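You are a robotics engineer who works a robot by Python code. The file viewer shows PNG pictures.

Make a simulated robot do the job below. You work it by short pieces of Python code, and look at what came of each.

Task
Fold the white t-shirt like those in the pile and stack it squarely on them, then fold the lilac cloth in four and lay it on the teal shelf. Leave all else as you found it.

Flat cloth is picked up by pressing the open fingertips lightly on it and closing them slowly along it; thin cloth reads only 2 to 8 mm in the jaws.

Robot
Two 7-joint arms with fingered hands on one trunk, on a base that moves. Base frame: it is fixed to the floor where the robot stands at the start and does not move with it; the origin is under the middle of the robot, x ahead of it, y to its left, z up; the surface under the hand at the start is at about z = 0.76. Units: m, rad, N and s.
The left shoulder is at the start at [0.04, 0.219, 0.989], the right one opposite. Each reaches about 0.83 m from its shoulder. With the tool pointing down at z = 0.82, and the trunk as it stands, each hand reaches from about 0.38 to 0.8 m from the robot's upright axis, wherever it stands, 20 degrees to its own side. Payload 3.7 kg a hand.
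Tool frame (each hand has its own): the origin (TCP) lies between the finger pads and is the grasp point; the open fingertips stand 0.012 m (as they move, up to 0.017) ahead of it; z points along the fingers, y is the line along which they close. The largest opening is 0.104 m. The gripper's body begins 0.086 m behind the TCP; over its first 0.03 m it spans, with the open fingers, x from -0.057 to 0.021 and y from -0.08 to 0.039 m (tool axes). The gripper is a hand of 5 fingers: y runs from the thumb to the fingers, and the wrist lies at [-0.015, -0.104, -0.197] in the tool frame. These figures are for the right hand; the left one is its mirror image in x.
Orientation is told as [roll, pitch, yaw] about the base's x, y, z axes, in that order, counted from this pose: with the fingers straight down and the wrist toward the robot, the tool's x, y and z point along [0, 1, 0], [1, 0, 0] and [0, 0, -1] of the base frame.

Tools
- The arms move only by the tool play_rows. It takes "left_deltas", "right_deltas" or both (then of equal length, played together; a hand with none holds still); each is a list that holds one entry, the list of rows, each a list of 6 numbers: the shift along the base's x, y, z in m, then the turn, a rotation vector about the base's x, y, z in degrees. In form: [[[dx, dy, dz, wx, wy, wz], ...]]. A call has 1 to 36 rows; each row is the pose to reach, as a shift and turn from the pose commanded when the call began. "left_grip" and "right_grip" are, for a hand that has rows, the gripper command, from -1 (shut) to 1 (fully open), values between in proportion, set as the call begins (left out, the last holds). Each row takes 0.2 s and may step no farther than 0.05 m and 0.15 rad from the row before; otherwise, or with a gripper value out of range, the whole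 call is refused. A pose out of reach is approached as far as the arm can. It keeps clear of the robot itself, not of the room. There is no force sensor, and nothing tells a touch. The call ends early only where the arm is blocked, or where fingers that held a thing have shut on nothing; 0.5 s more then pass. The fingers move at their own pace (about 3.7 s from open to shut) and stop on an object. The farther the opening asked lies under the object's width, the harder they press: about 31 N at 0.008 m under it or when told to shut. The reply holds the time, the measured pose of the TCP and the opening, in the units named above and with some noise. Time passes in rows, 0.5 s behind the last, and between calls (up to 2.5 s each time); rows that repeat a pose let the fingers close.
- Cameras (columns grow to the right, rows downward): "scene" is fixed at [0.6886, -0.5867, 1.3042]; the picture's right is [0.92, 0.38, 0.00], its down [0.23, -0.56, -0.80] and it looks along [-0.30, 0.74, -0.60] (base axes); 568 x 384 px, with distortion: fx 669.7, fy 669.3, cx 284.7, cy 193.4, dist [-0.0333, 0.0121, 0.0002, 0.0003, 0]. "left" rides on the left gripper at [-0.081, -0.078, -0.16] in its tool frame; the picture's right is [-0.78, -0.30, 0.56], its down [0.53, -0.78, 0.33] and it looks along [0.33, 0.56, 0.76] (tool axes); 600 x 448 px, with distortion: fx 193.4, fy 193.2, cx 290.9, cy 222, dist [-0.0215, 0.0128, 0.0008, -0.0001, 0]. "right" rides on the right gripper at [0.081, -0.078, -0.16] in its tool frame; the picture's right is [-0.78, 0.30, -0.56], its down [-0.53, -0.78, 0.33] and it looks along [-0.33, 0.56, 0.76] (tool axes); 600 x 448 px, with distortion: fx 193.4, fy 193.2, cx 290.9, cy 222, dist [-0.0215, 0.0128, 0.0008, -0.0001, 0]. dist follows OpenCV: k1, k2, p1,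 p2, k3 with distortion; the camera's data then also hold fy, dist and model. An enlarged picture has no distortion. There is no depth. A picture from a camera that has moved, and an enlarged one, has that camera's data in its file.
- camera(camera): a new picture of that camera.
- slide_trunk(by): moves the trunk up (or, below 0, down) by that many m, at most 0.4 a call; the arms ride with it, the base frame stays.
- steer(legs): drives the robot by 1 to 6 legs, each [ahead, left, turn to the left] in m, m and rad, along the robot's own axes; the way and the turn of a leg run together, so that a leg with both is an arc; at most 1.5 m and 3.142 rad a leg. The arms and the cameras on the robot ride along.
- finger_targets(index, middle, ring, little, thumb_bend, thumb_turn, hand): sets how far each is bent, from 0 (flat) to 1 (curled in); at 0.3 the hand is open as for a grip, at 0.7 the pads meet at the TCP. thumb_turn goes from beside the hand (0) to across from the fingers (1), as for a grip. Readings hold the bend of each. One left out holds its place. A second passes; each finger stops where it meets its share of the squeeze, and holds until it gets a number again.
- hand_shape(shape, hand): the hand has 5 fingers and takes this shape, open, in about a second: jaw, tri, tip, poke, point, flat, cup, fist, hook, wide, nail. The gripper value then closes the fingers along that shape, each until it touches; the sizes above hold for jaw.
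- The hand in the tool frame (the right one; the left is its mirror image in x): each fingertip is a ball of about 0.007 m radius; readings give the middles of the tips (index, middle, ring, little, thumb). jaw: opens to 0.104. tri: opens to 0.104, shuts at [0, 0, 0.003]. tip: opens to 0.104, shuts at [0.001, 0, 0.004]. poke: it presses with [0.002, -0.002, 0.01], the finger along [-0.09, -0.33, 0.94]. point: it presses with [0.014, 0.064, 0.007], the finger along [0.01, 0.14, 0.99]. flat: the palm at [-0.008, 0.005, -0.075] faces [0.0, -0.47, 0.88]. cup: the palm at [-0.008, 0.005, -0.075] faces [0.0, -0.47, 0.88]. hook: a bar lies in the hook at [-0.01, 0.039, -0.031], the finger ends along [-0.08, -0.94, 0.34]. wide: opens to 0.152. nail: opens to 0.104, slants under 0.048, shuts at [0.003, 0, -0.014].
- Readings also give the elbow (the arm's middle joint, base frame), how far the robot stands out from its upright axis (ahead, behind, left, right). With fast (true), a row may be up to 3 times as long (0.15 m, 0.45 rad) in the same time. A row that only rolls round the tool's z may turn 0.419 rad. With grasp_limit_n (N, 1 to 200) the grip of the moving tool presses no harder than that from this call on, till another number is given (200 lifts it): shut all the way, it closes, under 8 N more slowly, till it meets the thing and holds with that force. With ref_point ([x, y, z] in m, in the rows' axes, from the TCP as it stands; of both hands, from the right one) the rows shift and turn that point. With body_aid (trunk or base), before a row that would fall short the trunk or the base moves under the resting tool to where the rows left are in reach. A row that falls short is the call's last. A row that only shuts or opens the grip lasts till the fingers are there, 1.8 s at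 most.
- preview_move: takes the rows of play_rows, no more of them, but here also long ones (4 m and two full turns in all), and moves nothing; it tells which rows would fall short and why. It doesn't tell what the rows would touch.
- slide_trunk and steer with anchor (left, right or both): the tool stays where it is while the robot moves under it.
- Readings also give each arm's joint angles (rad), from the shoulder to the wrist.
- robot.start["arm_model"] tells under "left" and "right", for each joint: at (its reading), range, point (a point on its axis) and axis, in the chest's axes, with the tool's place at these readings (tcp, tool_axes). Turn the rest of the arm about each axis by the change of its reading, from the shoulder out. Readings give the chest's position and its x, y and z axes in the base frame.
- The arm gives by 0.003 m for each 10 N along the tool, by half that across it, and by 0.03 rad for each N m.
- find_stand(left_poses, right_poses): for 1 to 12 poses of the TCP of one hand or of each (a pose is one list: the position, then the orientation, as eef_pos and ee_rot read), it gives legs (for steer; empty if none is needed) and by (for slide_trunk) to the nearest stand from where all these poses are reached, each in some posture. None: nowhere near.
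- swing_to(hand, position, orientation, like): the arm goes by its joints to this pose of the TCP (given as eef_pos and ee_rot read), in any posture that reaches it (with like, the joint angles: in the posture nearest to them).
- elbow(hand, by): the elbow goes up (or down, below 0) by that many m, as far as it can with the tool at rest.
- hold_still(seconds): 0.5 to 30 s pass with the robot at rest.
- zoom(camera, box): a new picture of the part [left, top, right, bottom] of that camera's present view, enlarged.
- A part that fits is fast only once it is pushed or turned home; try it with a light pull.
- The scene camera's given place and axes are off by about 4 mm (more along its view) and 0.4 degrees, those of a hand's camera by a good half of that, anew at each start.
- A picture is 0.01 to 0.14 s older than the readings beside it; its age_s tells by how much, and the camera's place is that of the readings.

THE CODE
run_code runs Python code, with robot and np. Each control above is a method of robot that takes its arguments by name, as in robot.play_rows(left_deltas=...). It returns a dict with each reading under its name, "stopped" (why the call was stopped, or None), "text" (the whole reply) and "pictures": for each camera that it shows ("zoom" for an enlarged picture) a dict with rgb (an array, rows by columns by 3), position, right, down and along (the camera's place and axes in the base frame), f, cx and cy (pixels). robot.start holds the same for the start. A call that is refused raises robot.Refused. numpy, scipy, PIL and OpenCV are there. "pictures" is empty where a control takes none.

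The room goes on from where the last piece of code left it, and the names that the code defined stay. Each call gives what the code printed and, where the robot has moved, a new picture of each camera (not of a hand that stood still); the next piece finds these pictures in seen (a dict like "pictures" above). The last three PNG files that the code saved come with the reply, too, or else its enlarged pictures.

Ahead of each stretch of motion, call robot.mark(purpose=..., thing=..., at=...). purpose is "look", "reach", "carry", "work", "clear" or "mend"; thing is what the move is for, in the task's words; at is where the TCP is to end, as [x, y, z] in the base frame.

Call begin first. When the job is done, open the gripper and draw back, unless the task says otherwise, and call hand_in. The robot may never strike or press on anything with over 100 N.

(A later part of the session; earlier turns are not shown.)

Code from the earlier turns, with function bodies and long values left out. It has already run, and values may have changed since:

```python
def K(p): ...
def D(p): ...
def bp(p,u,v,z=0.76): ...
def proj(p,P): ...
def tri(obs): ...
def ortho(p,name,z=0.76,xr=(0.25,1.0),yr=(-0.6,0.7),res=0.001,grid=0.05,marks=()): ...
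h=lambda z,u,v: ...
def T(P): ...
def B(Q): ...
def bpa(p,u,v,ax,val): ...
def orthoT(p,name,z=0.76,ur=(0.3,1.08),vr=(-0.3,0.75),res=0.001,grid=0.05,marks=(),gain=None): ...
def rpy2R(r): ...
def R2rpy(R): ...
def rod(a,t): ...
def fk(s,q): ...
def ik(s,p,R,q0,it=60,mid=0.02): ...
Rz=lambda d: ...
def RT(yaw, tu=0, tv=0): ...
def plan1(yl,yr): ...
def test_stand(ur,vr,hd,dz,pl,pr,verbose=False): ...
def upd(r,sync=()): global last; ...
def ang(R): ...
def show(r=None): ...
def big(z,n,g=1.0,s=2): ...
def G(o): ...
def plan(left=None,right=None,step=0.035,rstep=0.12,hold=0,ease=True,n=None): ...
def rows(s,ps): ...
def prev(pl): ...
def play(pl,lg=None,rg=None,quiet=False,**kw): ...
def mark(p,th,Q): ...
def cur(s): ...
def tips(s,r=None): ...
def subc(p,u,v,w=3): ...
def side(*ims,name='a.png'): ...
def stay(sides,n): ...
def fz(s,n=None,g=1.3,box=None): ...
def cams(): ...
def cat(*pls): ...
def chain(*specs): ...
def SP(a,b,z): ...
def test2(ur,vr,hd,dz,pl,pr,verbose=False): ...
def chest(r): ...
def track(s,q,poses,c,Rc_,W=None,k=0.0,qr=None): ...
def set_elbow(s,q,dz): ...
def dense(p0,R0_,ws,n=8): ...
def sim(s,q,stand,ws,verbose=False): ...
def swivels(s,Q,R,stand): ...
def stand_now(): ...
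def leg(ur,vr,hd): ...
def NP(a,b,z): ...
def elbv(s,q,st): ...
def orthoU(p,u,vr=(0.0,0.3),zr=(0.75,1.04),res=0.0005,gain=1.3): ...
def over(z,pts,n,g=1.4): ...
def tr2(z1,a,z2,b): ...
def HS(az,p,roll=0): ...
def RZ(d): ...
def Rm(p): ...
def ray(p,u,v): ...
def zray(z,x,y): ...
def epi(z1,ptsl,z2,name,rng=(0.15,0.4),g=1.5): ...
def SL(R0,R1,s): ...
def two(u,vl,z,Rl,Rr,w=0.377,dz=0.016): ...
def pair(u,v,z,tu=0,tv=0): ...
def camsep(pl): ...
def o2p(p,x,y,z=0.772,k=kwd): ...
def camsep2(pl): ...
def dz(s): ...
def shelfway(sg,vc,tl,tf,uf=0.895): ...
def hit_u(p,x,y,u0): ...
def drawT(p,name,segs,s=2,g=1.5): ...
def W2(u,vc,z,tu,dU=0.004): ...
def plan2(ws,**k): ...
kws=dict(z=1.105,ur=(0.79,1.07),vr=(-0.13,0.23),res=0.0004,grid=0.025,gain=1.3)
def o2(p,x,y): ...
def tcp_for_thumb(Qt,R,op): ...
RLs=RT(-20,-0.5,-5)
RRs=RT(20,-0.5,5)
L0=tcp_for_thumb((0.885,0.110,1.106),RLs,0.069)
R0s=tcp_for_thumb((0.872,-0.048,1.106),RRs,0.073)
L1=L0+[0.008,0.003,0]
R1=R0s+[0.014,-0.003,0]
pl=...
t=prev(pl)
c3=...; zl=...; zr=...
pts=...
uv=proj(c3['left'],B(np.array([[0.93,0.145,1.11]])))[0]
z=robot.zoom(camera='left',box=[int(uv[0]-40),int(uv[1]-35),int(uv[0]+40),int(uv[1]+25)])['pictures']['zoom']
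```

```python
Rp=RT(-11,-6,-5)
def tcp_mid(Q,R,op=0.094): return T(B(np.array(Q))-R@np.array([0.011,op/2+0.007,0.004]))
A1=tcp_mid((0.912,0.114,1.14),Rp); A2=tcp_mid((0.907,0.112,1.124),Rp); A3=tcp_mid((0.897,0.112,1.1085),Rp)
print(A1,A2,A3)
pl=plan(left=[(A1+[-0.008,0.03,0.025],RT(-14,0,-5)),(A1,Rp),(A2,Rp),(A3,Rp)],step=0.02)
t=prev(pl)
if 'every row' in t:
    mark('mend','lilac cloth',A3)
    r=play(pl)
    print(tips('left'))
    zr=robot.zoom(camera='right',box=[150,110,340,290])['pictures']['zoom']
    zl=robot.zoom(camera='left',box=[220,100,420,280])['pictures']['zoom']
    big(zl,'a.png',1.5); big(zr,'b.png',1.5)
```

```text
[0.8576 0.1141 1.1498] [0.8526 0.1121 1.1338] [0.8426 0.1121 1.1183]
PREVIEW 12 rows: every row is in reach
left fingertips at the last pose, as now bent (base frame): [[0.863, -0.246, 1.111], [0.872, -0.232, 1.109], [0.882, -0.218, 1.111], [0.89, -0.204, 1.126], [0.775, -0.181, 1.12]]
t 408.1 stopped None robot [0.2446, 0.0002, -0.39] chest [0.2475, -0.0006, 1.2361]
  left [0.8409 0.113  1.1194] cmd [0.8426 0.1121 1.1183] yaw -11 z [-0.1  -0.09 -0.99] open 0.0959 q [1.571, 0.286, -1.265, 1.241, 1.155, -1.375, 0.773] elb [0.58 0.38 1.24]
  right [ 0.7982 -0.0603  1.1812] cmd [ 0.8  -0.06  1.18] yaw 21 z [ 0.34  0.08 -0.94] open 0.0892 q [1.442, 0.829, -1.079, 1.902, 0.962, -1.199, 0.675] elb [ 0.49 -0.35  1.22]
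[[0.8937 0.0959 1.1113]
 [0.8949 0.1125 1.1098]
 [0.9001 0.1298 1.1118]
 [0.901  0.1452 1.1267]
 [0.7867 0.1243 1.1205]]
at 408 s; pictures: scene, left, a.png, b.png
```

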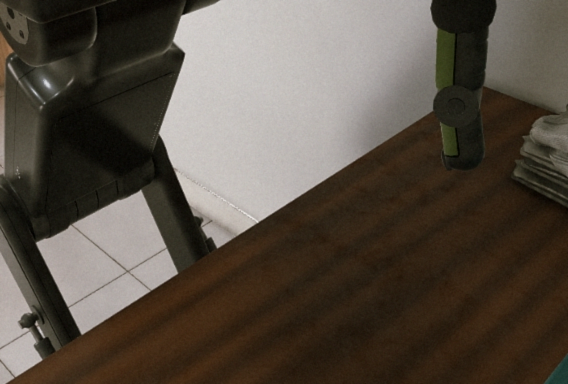

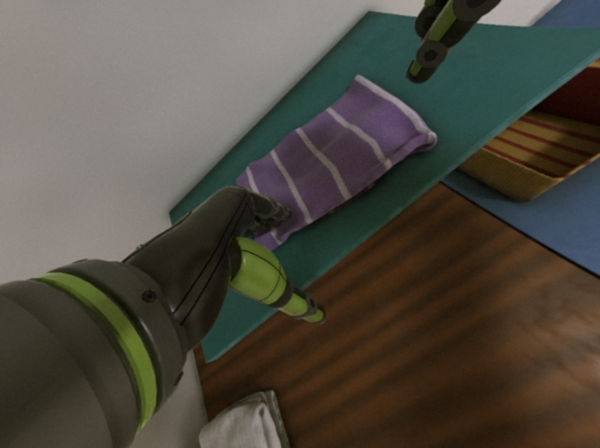

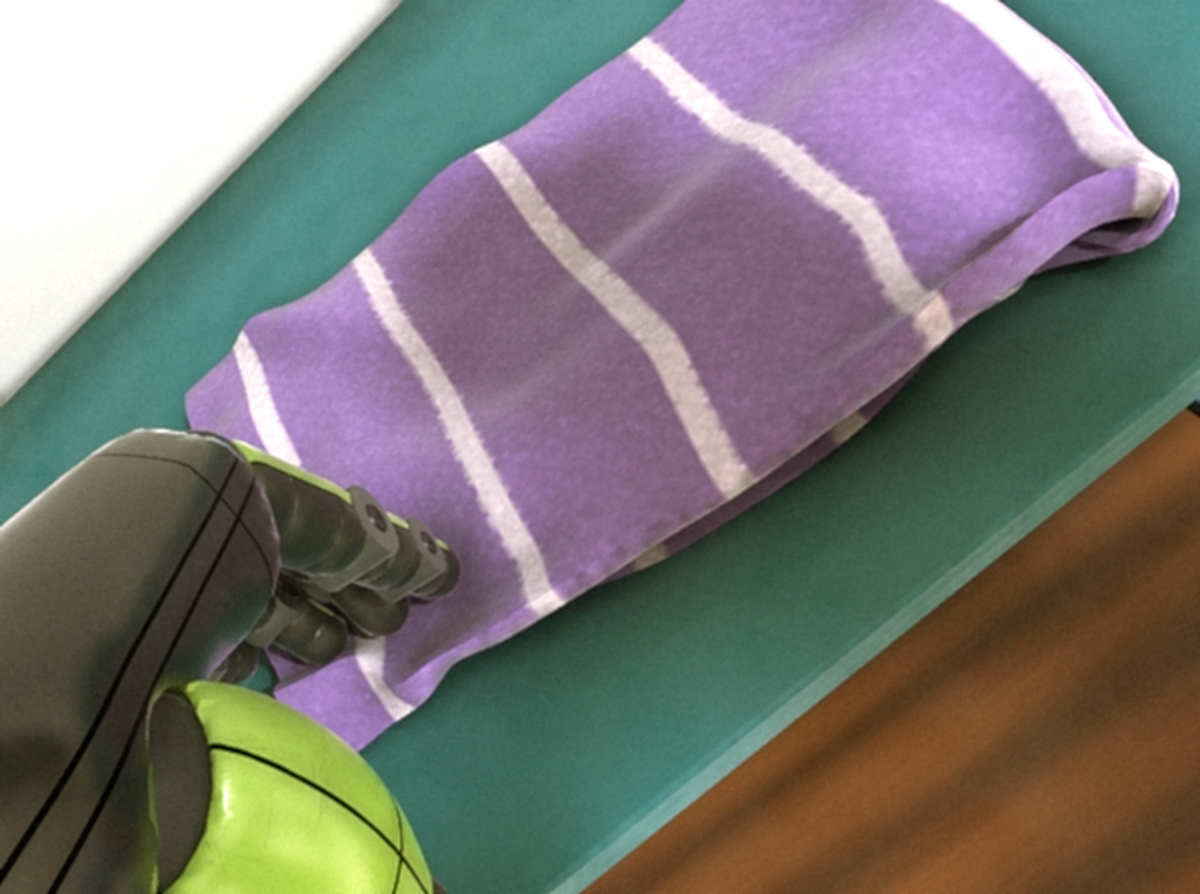

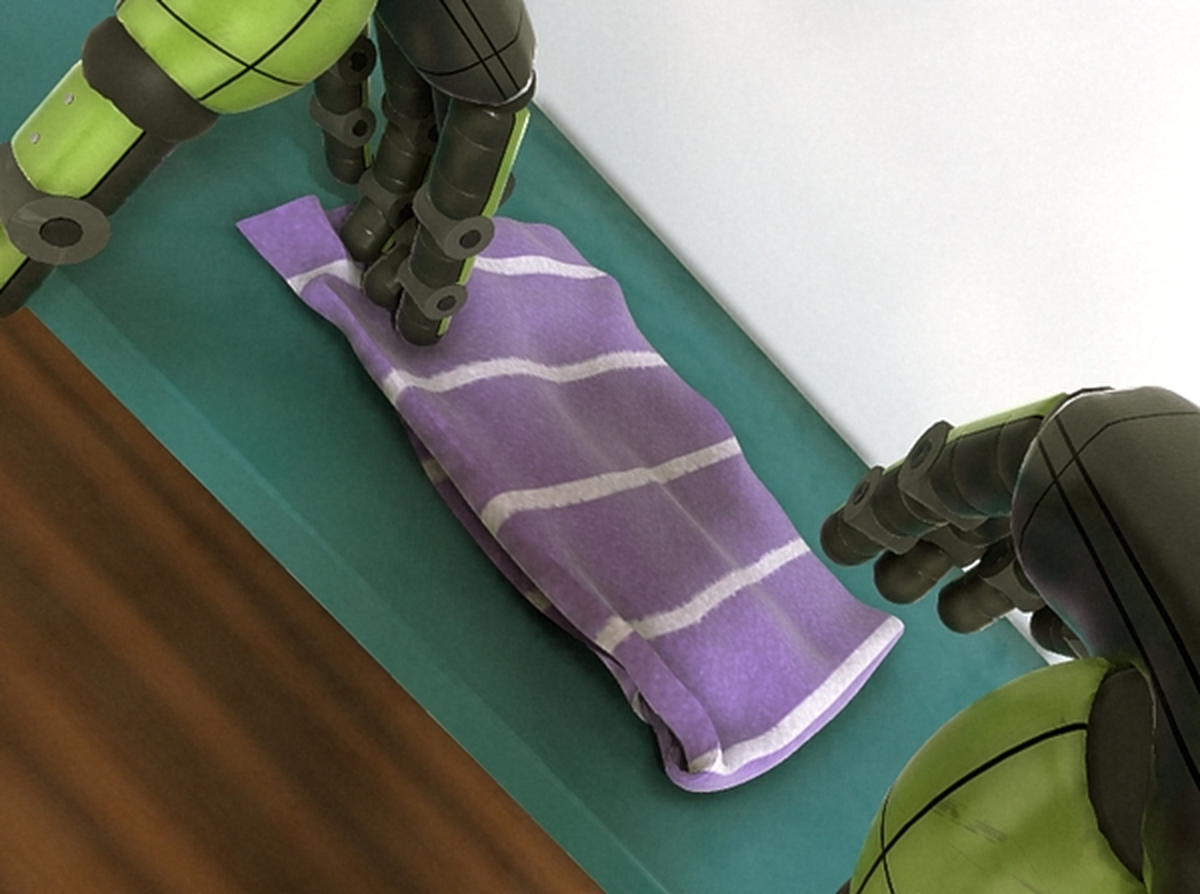

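```python
mark('clear','lilac cloth',(0.73,0.21,1.18))
pl=plan(left=[(A3+[-0.003,0,0.035],Rp),((0.79,0.16,1.18),RT(-17,8,-5)),((0.73,0.21,1.18),RT(-22,20,-5))],
        right=[((0.795,-0.06,1.18),RT(20,20,5)),((0.765,-0.06,1.18),RT(20,20,5)),((0.73,-0.06,1.18),RT(20,20,5))],step=0.03)
t=prev(pl); print(camsep2(pl))
if 'every row' in t:
    r=play(pl,lg=1,rg=1)
    c3=cams()
    for s in ('left','right'):
        uv=proj(c3[s],B(np.array([[0.85,0.16,1.1],[1.02,0.15,1.1],[1.0,-0.1,1.1],[0.84,-0.08,1.1]])))
        bx=[max(0,uv[:,0].min()-12),max(0,uv[:,1].min()-18),min(600,uv[:,0].max()+12),min(448,uv[:,1].max()+12)]
        z=robot.zoom(camera=s,box=[int(x) for x in bx])['pictures']['zoom']
        if s=='left': zl=z
        else: zr=z
    big(zl,'a.png',1.5); big(zr,'b.png',1.5); orthoT(zr,'or.png',**kws)
```

```text
PREVIEW 8 rows: every row is in reach
left fingertips at the last pose, as now bent (base frame): [[0.788, -0.12, 1.196], [0.799, -0.107, 1.196], [0.81, -0.094, 1.201], [0.813, -0.079, 1.216], [0.718, -0.043, 1.158]]
right fingertips at the last pose, as now bent (base frame): [[0.703, -0.324, 1.195], [0.702, -0.341, 1.196], [0.7, -0.358, 1.2], [0.693, -0.372, 1.215], [0.604, -0.327, 1.159]]
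[0.147 0.148 0.144 0.15  0.16  0.173 0.19  0.199]
t 410.2 stopped None robot [0.2446, 0.0002, -0.39] chest [0.2468, 0.0008, 1.2359]
  left [0.7286 0.2111 1.181 ] cmd [0.73 0.21 1.18] yaw -23 z [ 0.34 -0.09 -0.93] open 0.1026 q [1.527, 0.873, -1.168, 2.164, 0.942, -1.285, 0.899] elb [0.49 0.54 1.23]
  right [ 0.729  -0.0598  1.1807] cmd [ 0.73 -0.06  1.18] yaw 21 z [ 0.34  0.08 -0.94] open 0.1018 q [1.422, 0.939, -1.037, 2.168, 0.967, -1.297, 0.815] elb [ 0.46 -0.37  1.22]
at 410 s; pictures: scene, right, left, a.png, b.png, or.png
```

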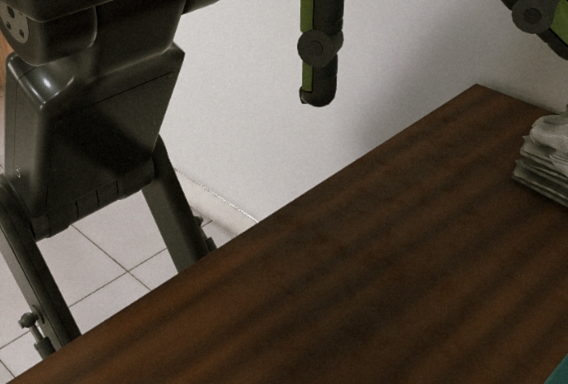

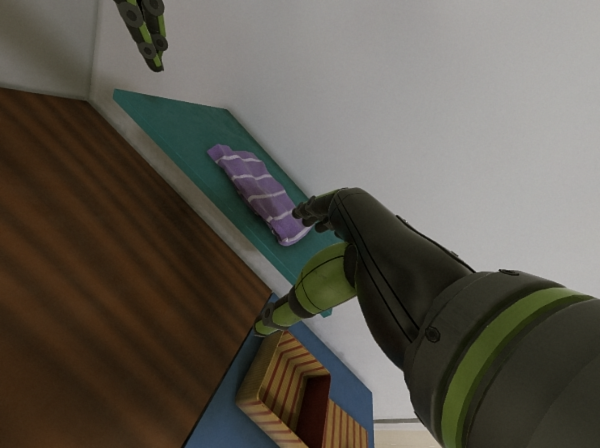

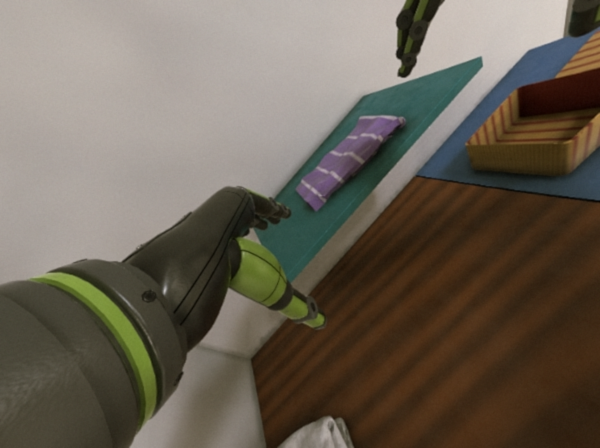

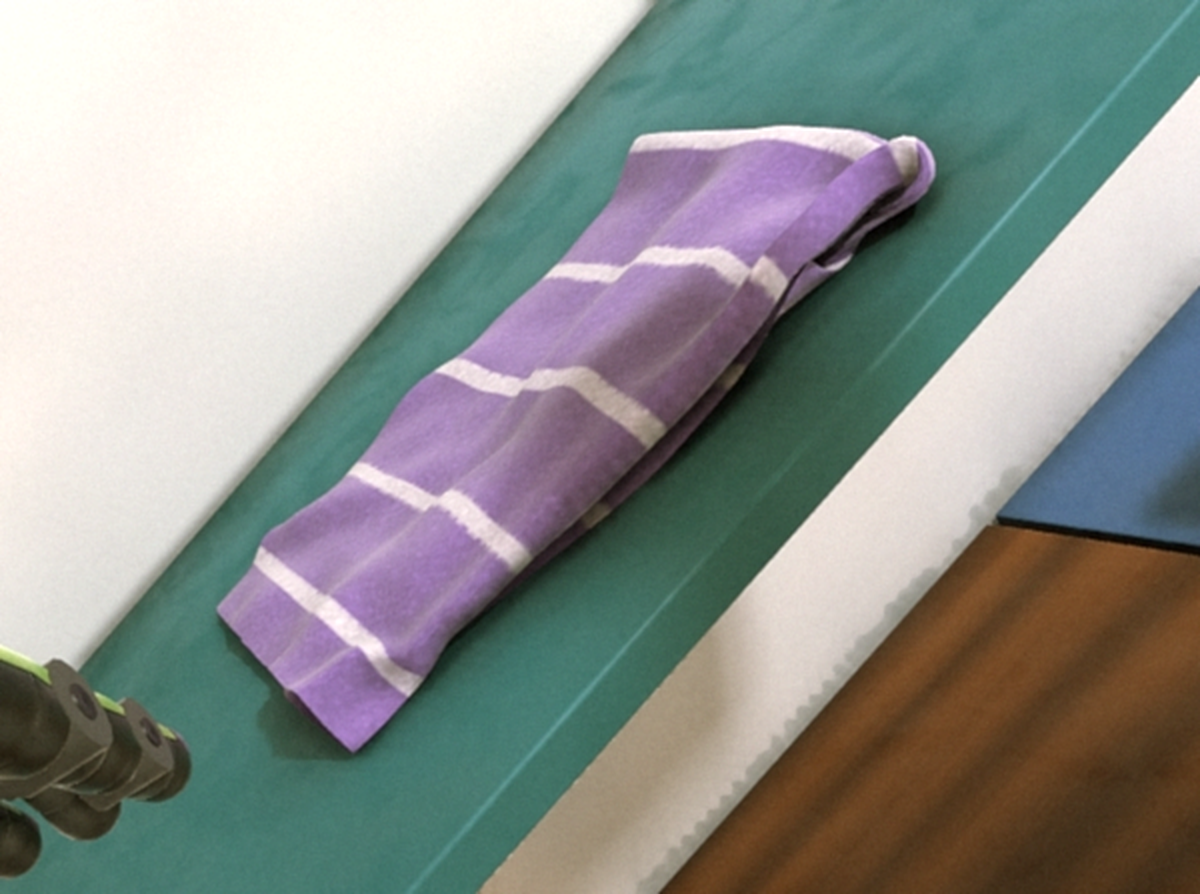

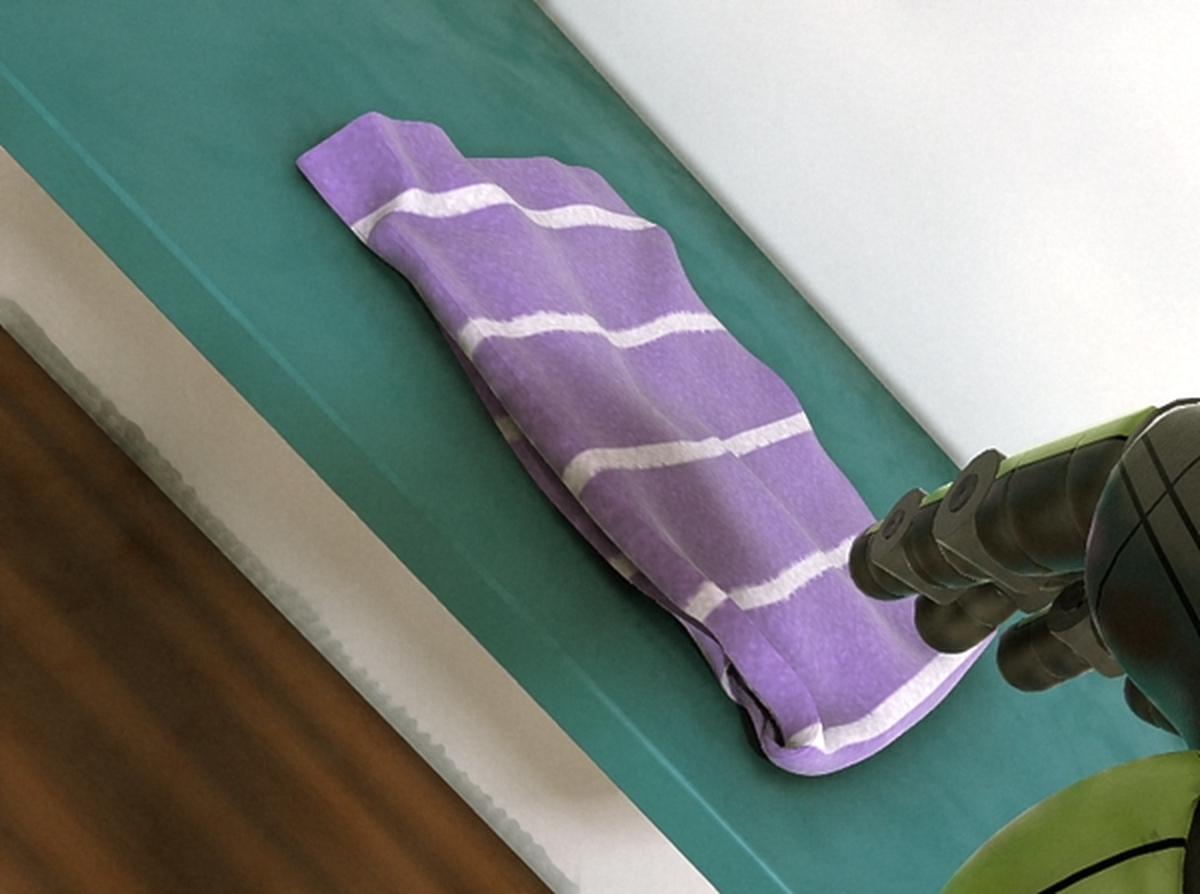

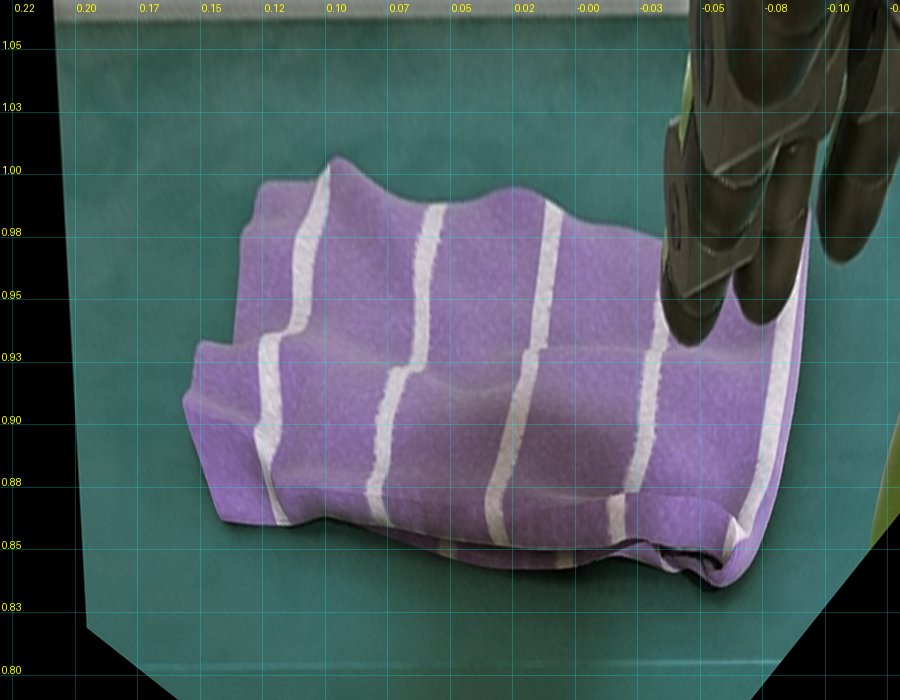

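```python
for n,(a,b) in {'s1 mid':((322,602),(490,195)),'s1 near':((412,688),(358,232)),'s1 far':((259,556),(655,225)),'s2 top':((450,498),(545,322)),'s3 top':((578,377),(630,458)),'corner':((353,752),(297,161)),'s5 near':((905,150),(803,742))}.items():
    P,e=tr2(zl,a,zr,b); print(n,np.round(T(P),3),np.round(e,4))
z1=robot.zoom(camera='scene',box=[440,85,568,235])['pictures']['zoom']
z2=robot.zoom(camera='left',box=[240,370,390,448])['pictures']['zoom']
big(z1,'a.png',1.5); big(z2,'b.png',1.3)
```

```text
s1 mid [0.918 0.118 1.114] [0.0033 0.0033]
s1 near [0.875 0.124 1.098] [0.0022 0.0022]
s1 far [1.025 0.104 1.095] [0.0003 0.0003]
s2 top [0.895 0.074 1.115] [0.0057 0.0057]
s3 top [0.883 0.028 1.115] [0.0075 0.0075]
corner [0.875 0.148 1.099] [0.0019 0.0019]
s5 near [ 0.855 -0.062  1.107] [0.0036 0.0036]
at 410 s; pictures: a.png, b.png
```

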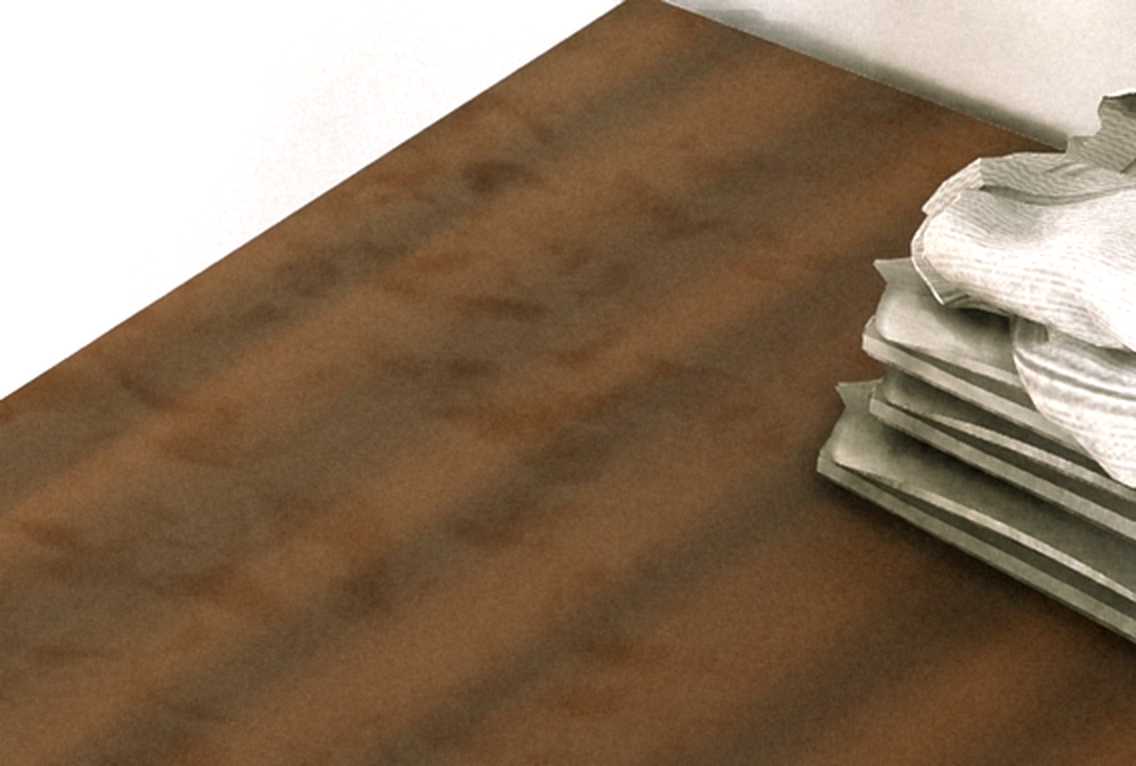

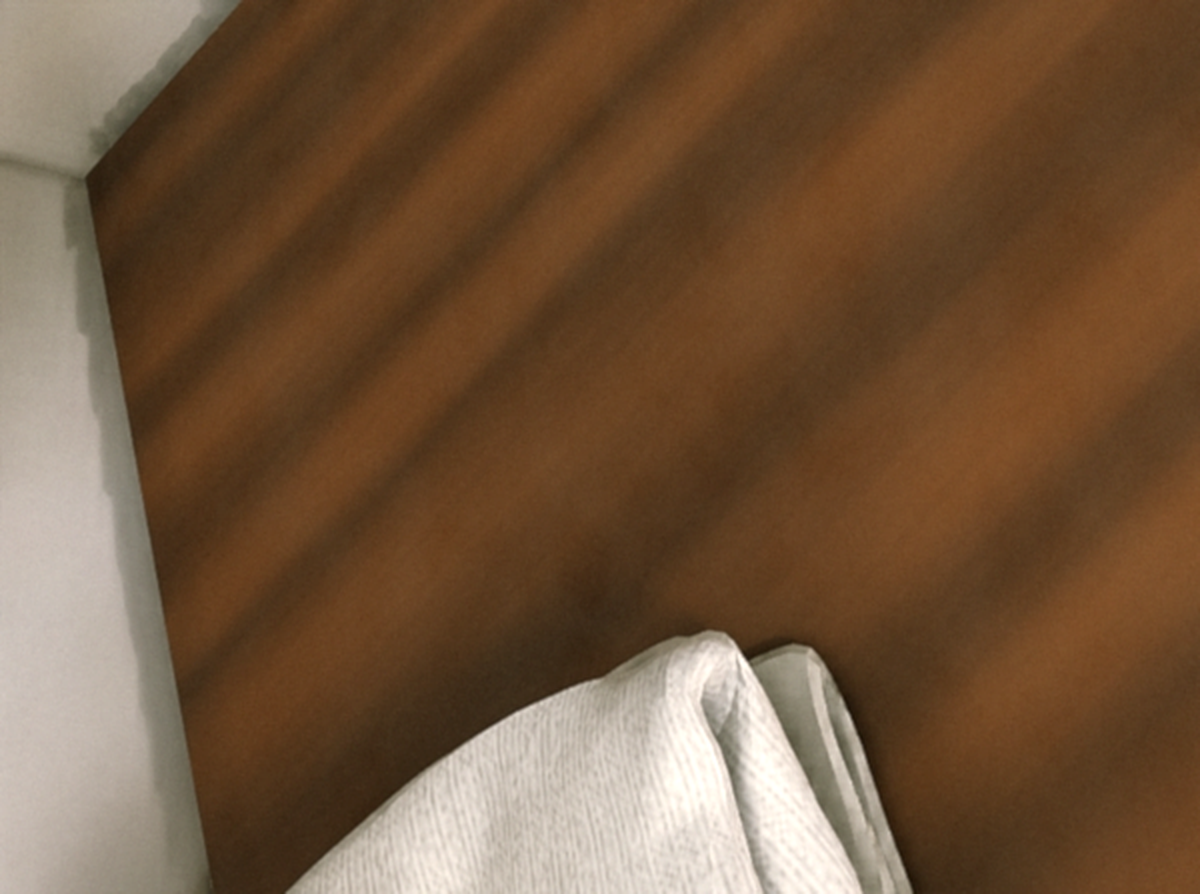

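Request:
hand_in()

```text
Handed in.
```

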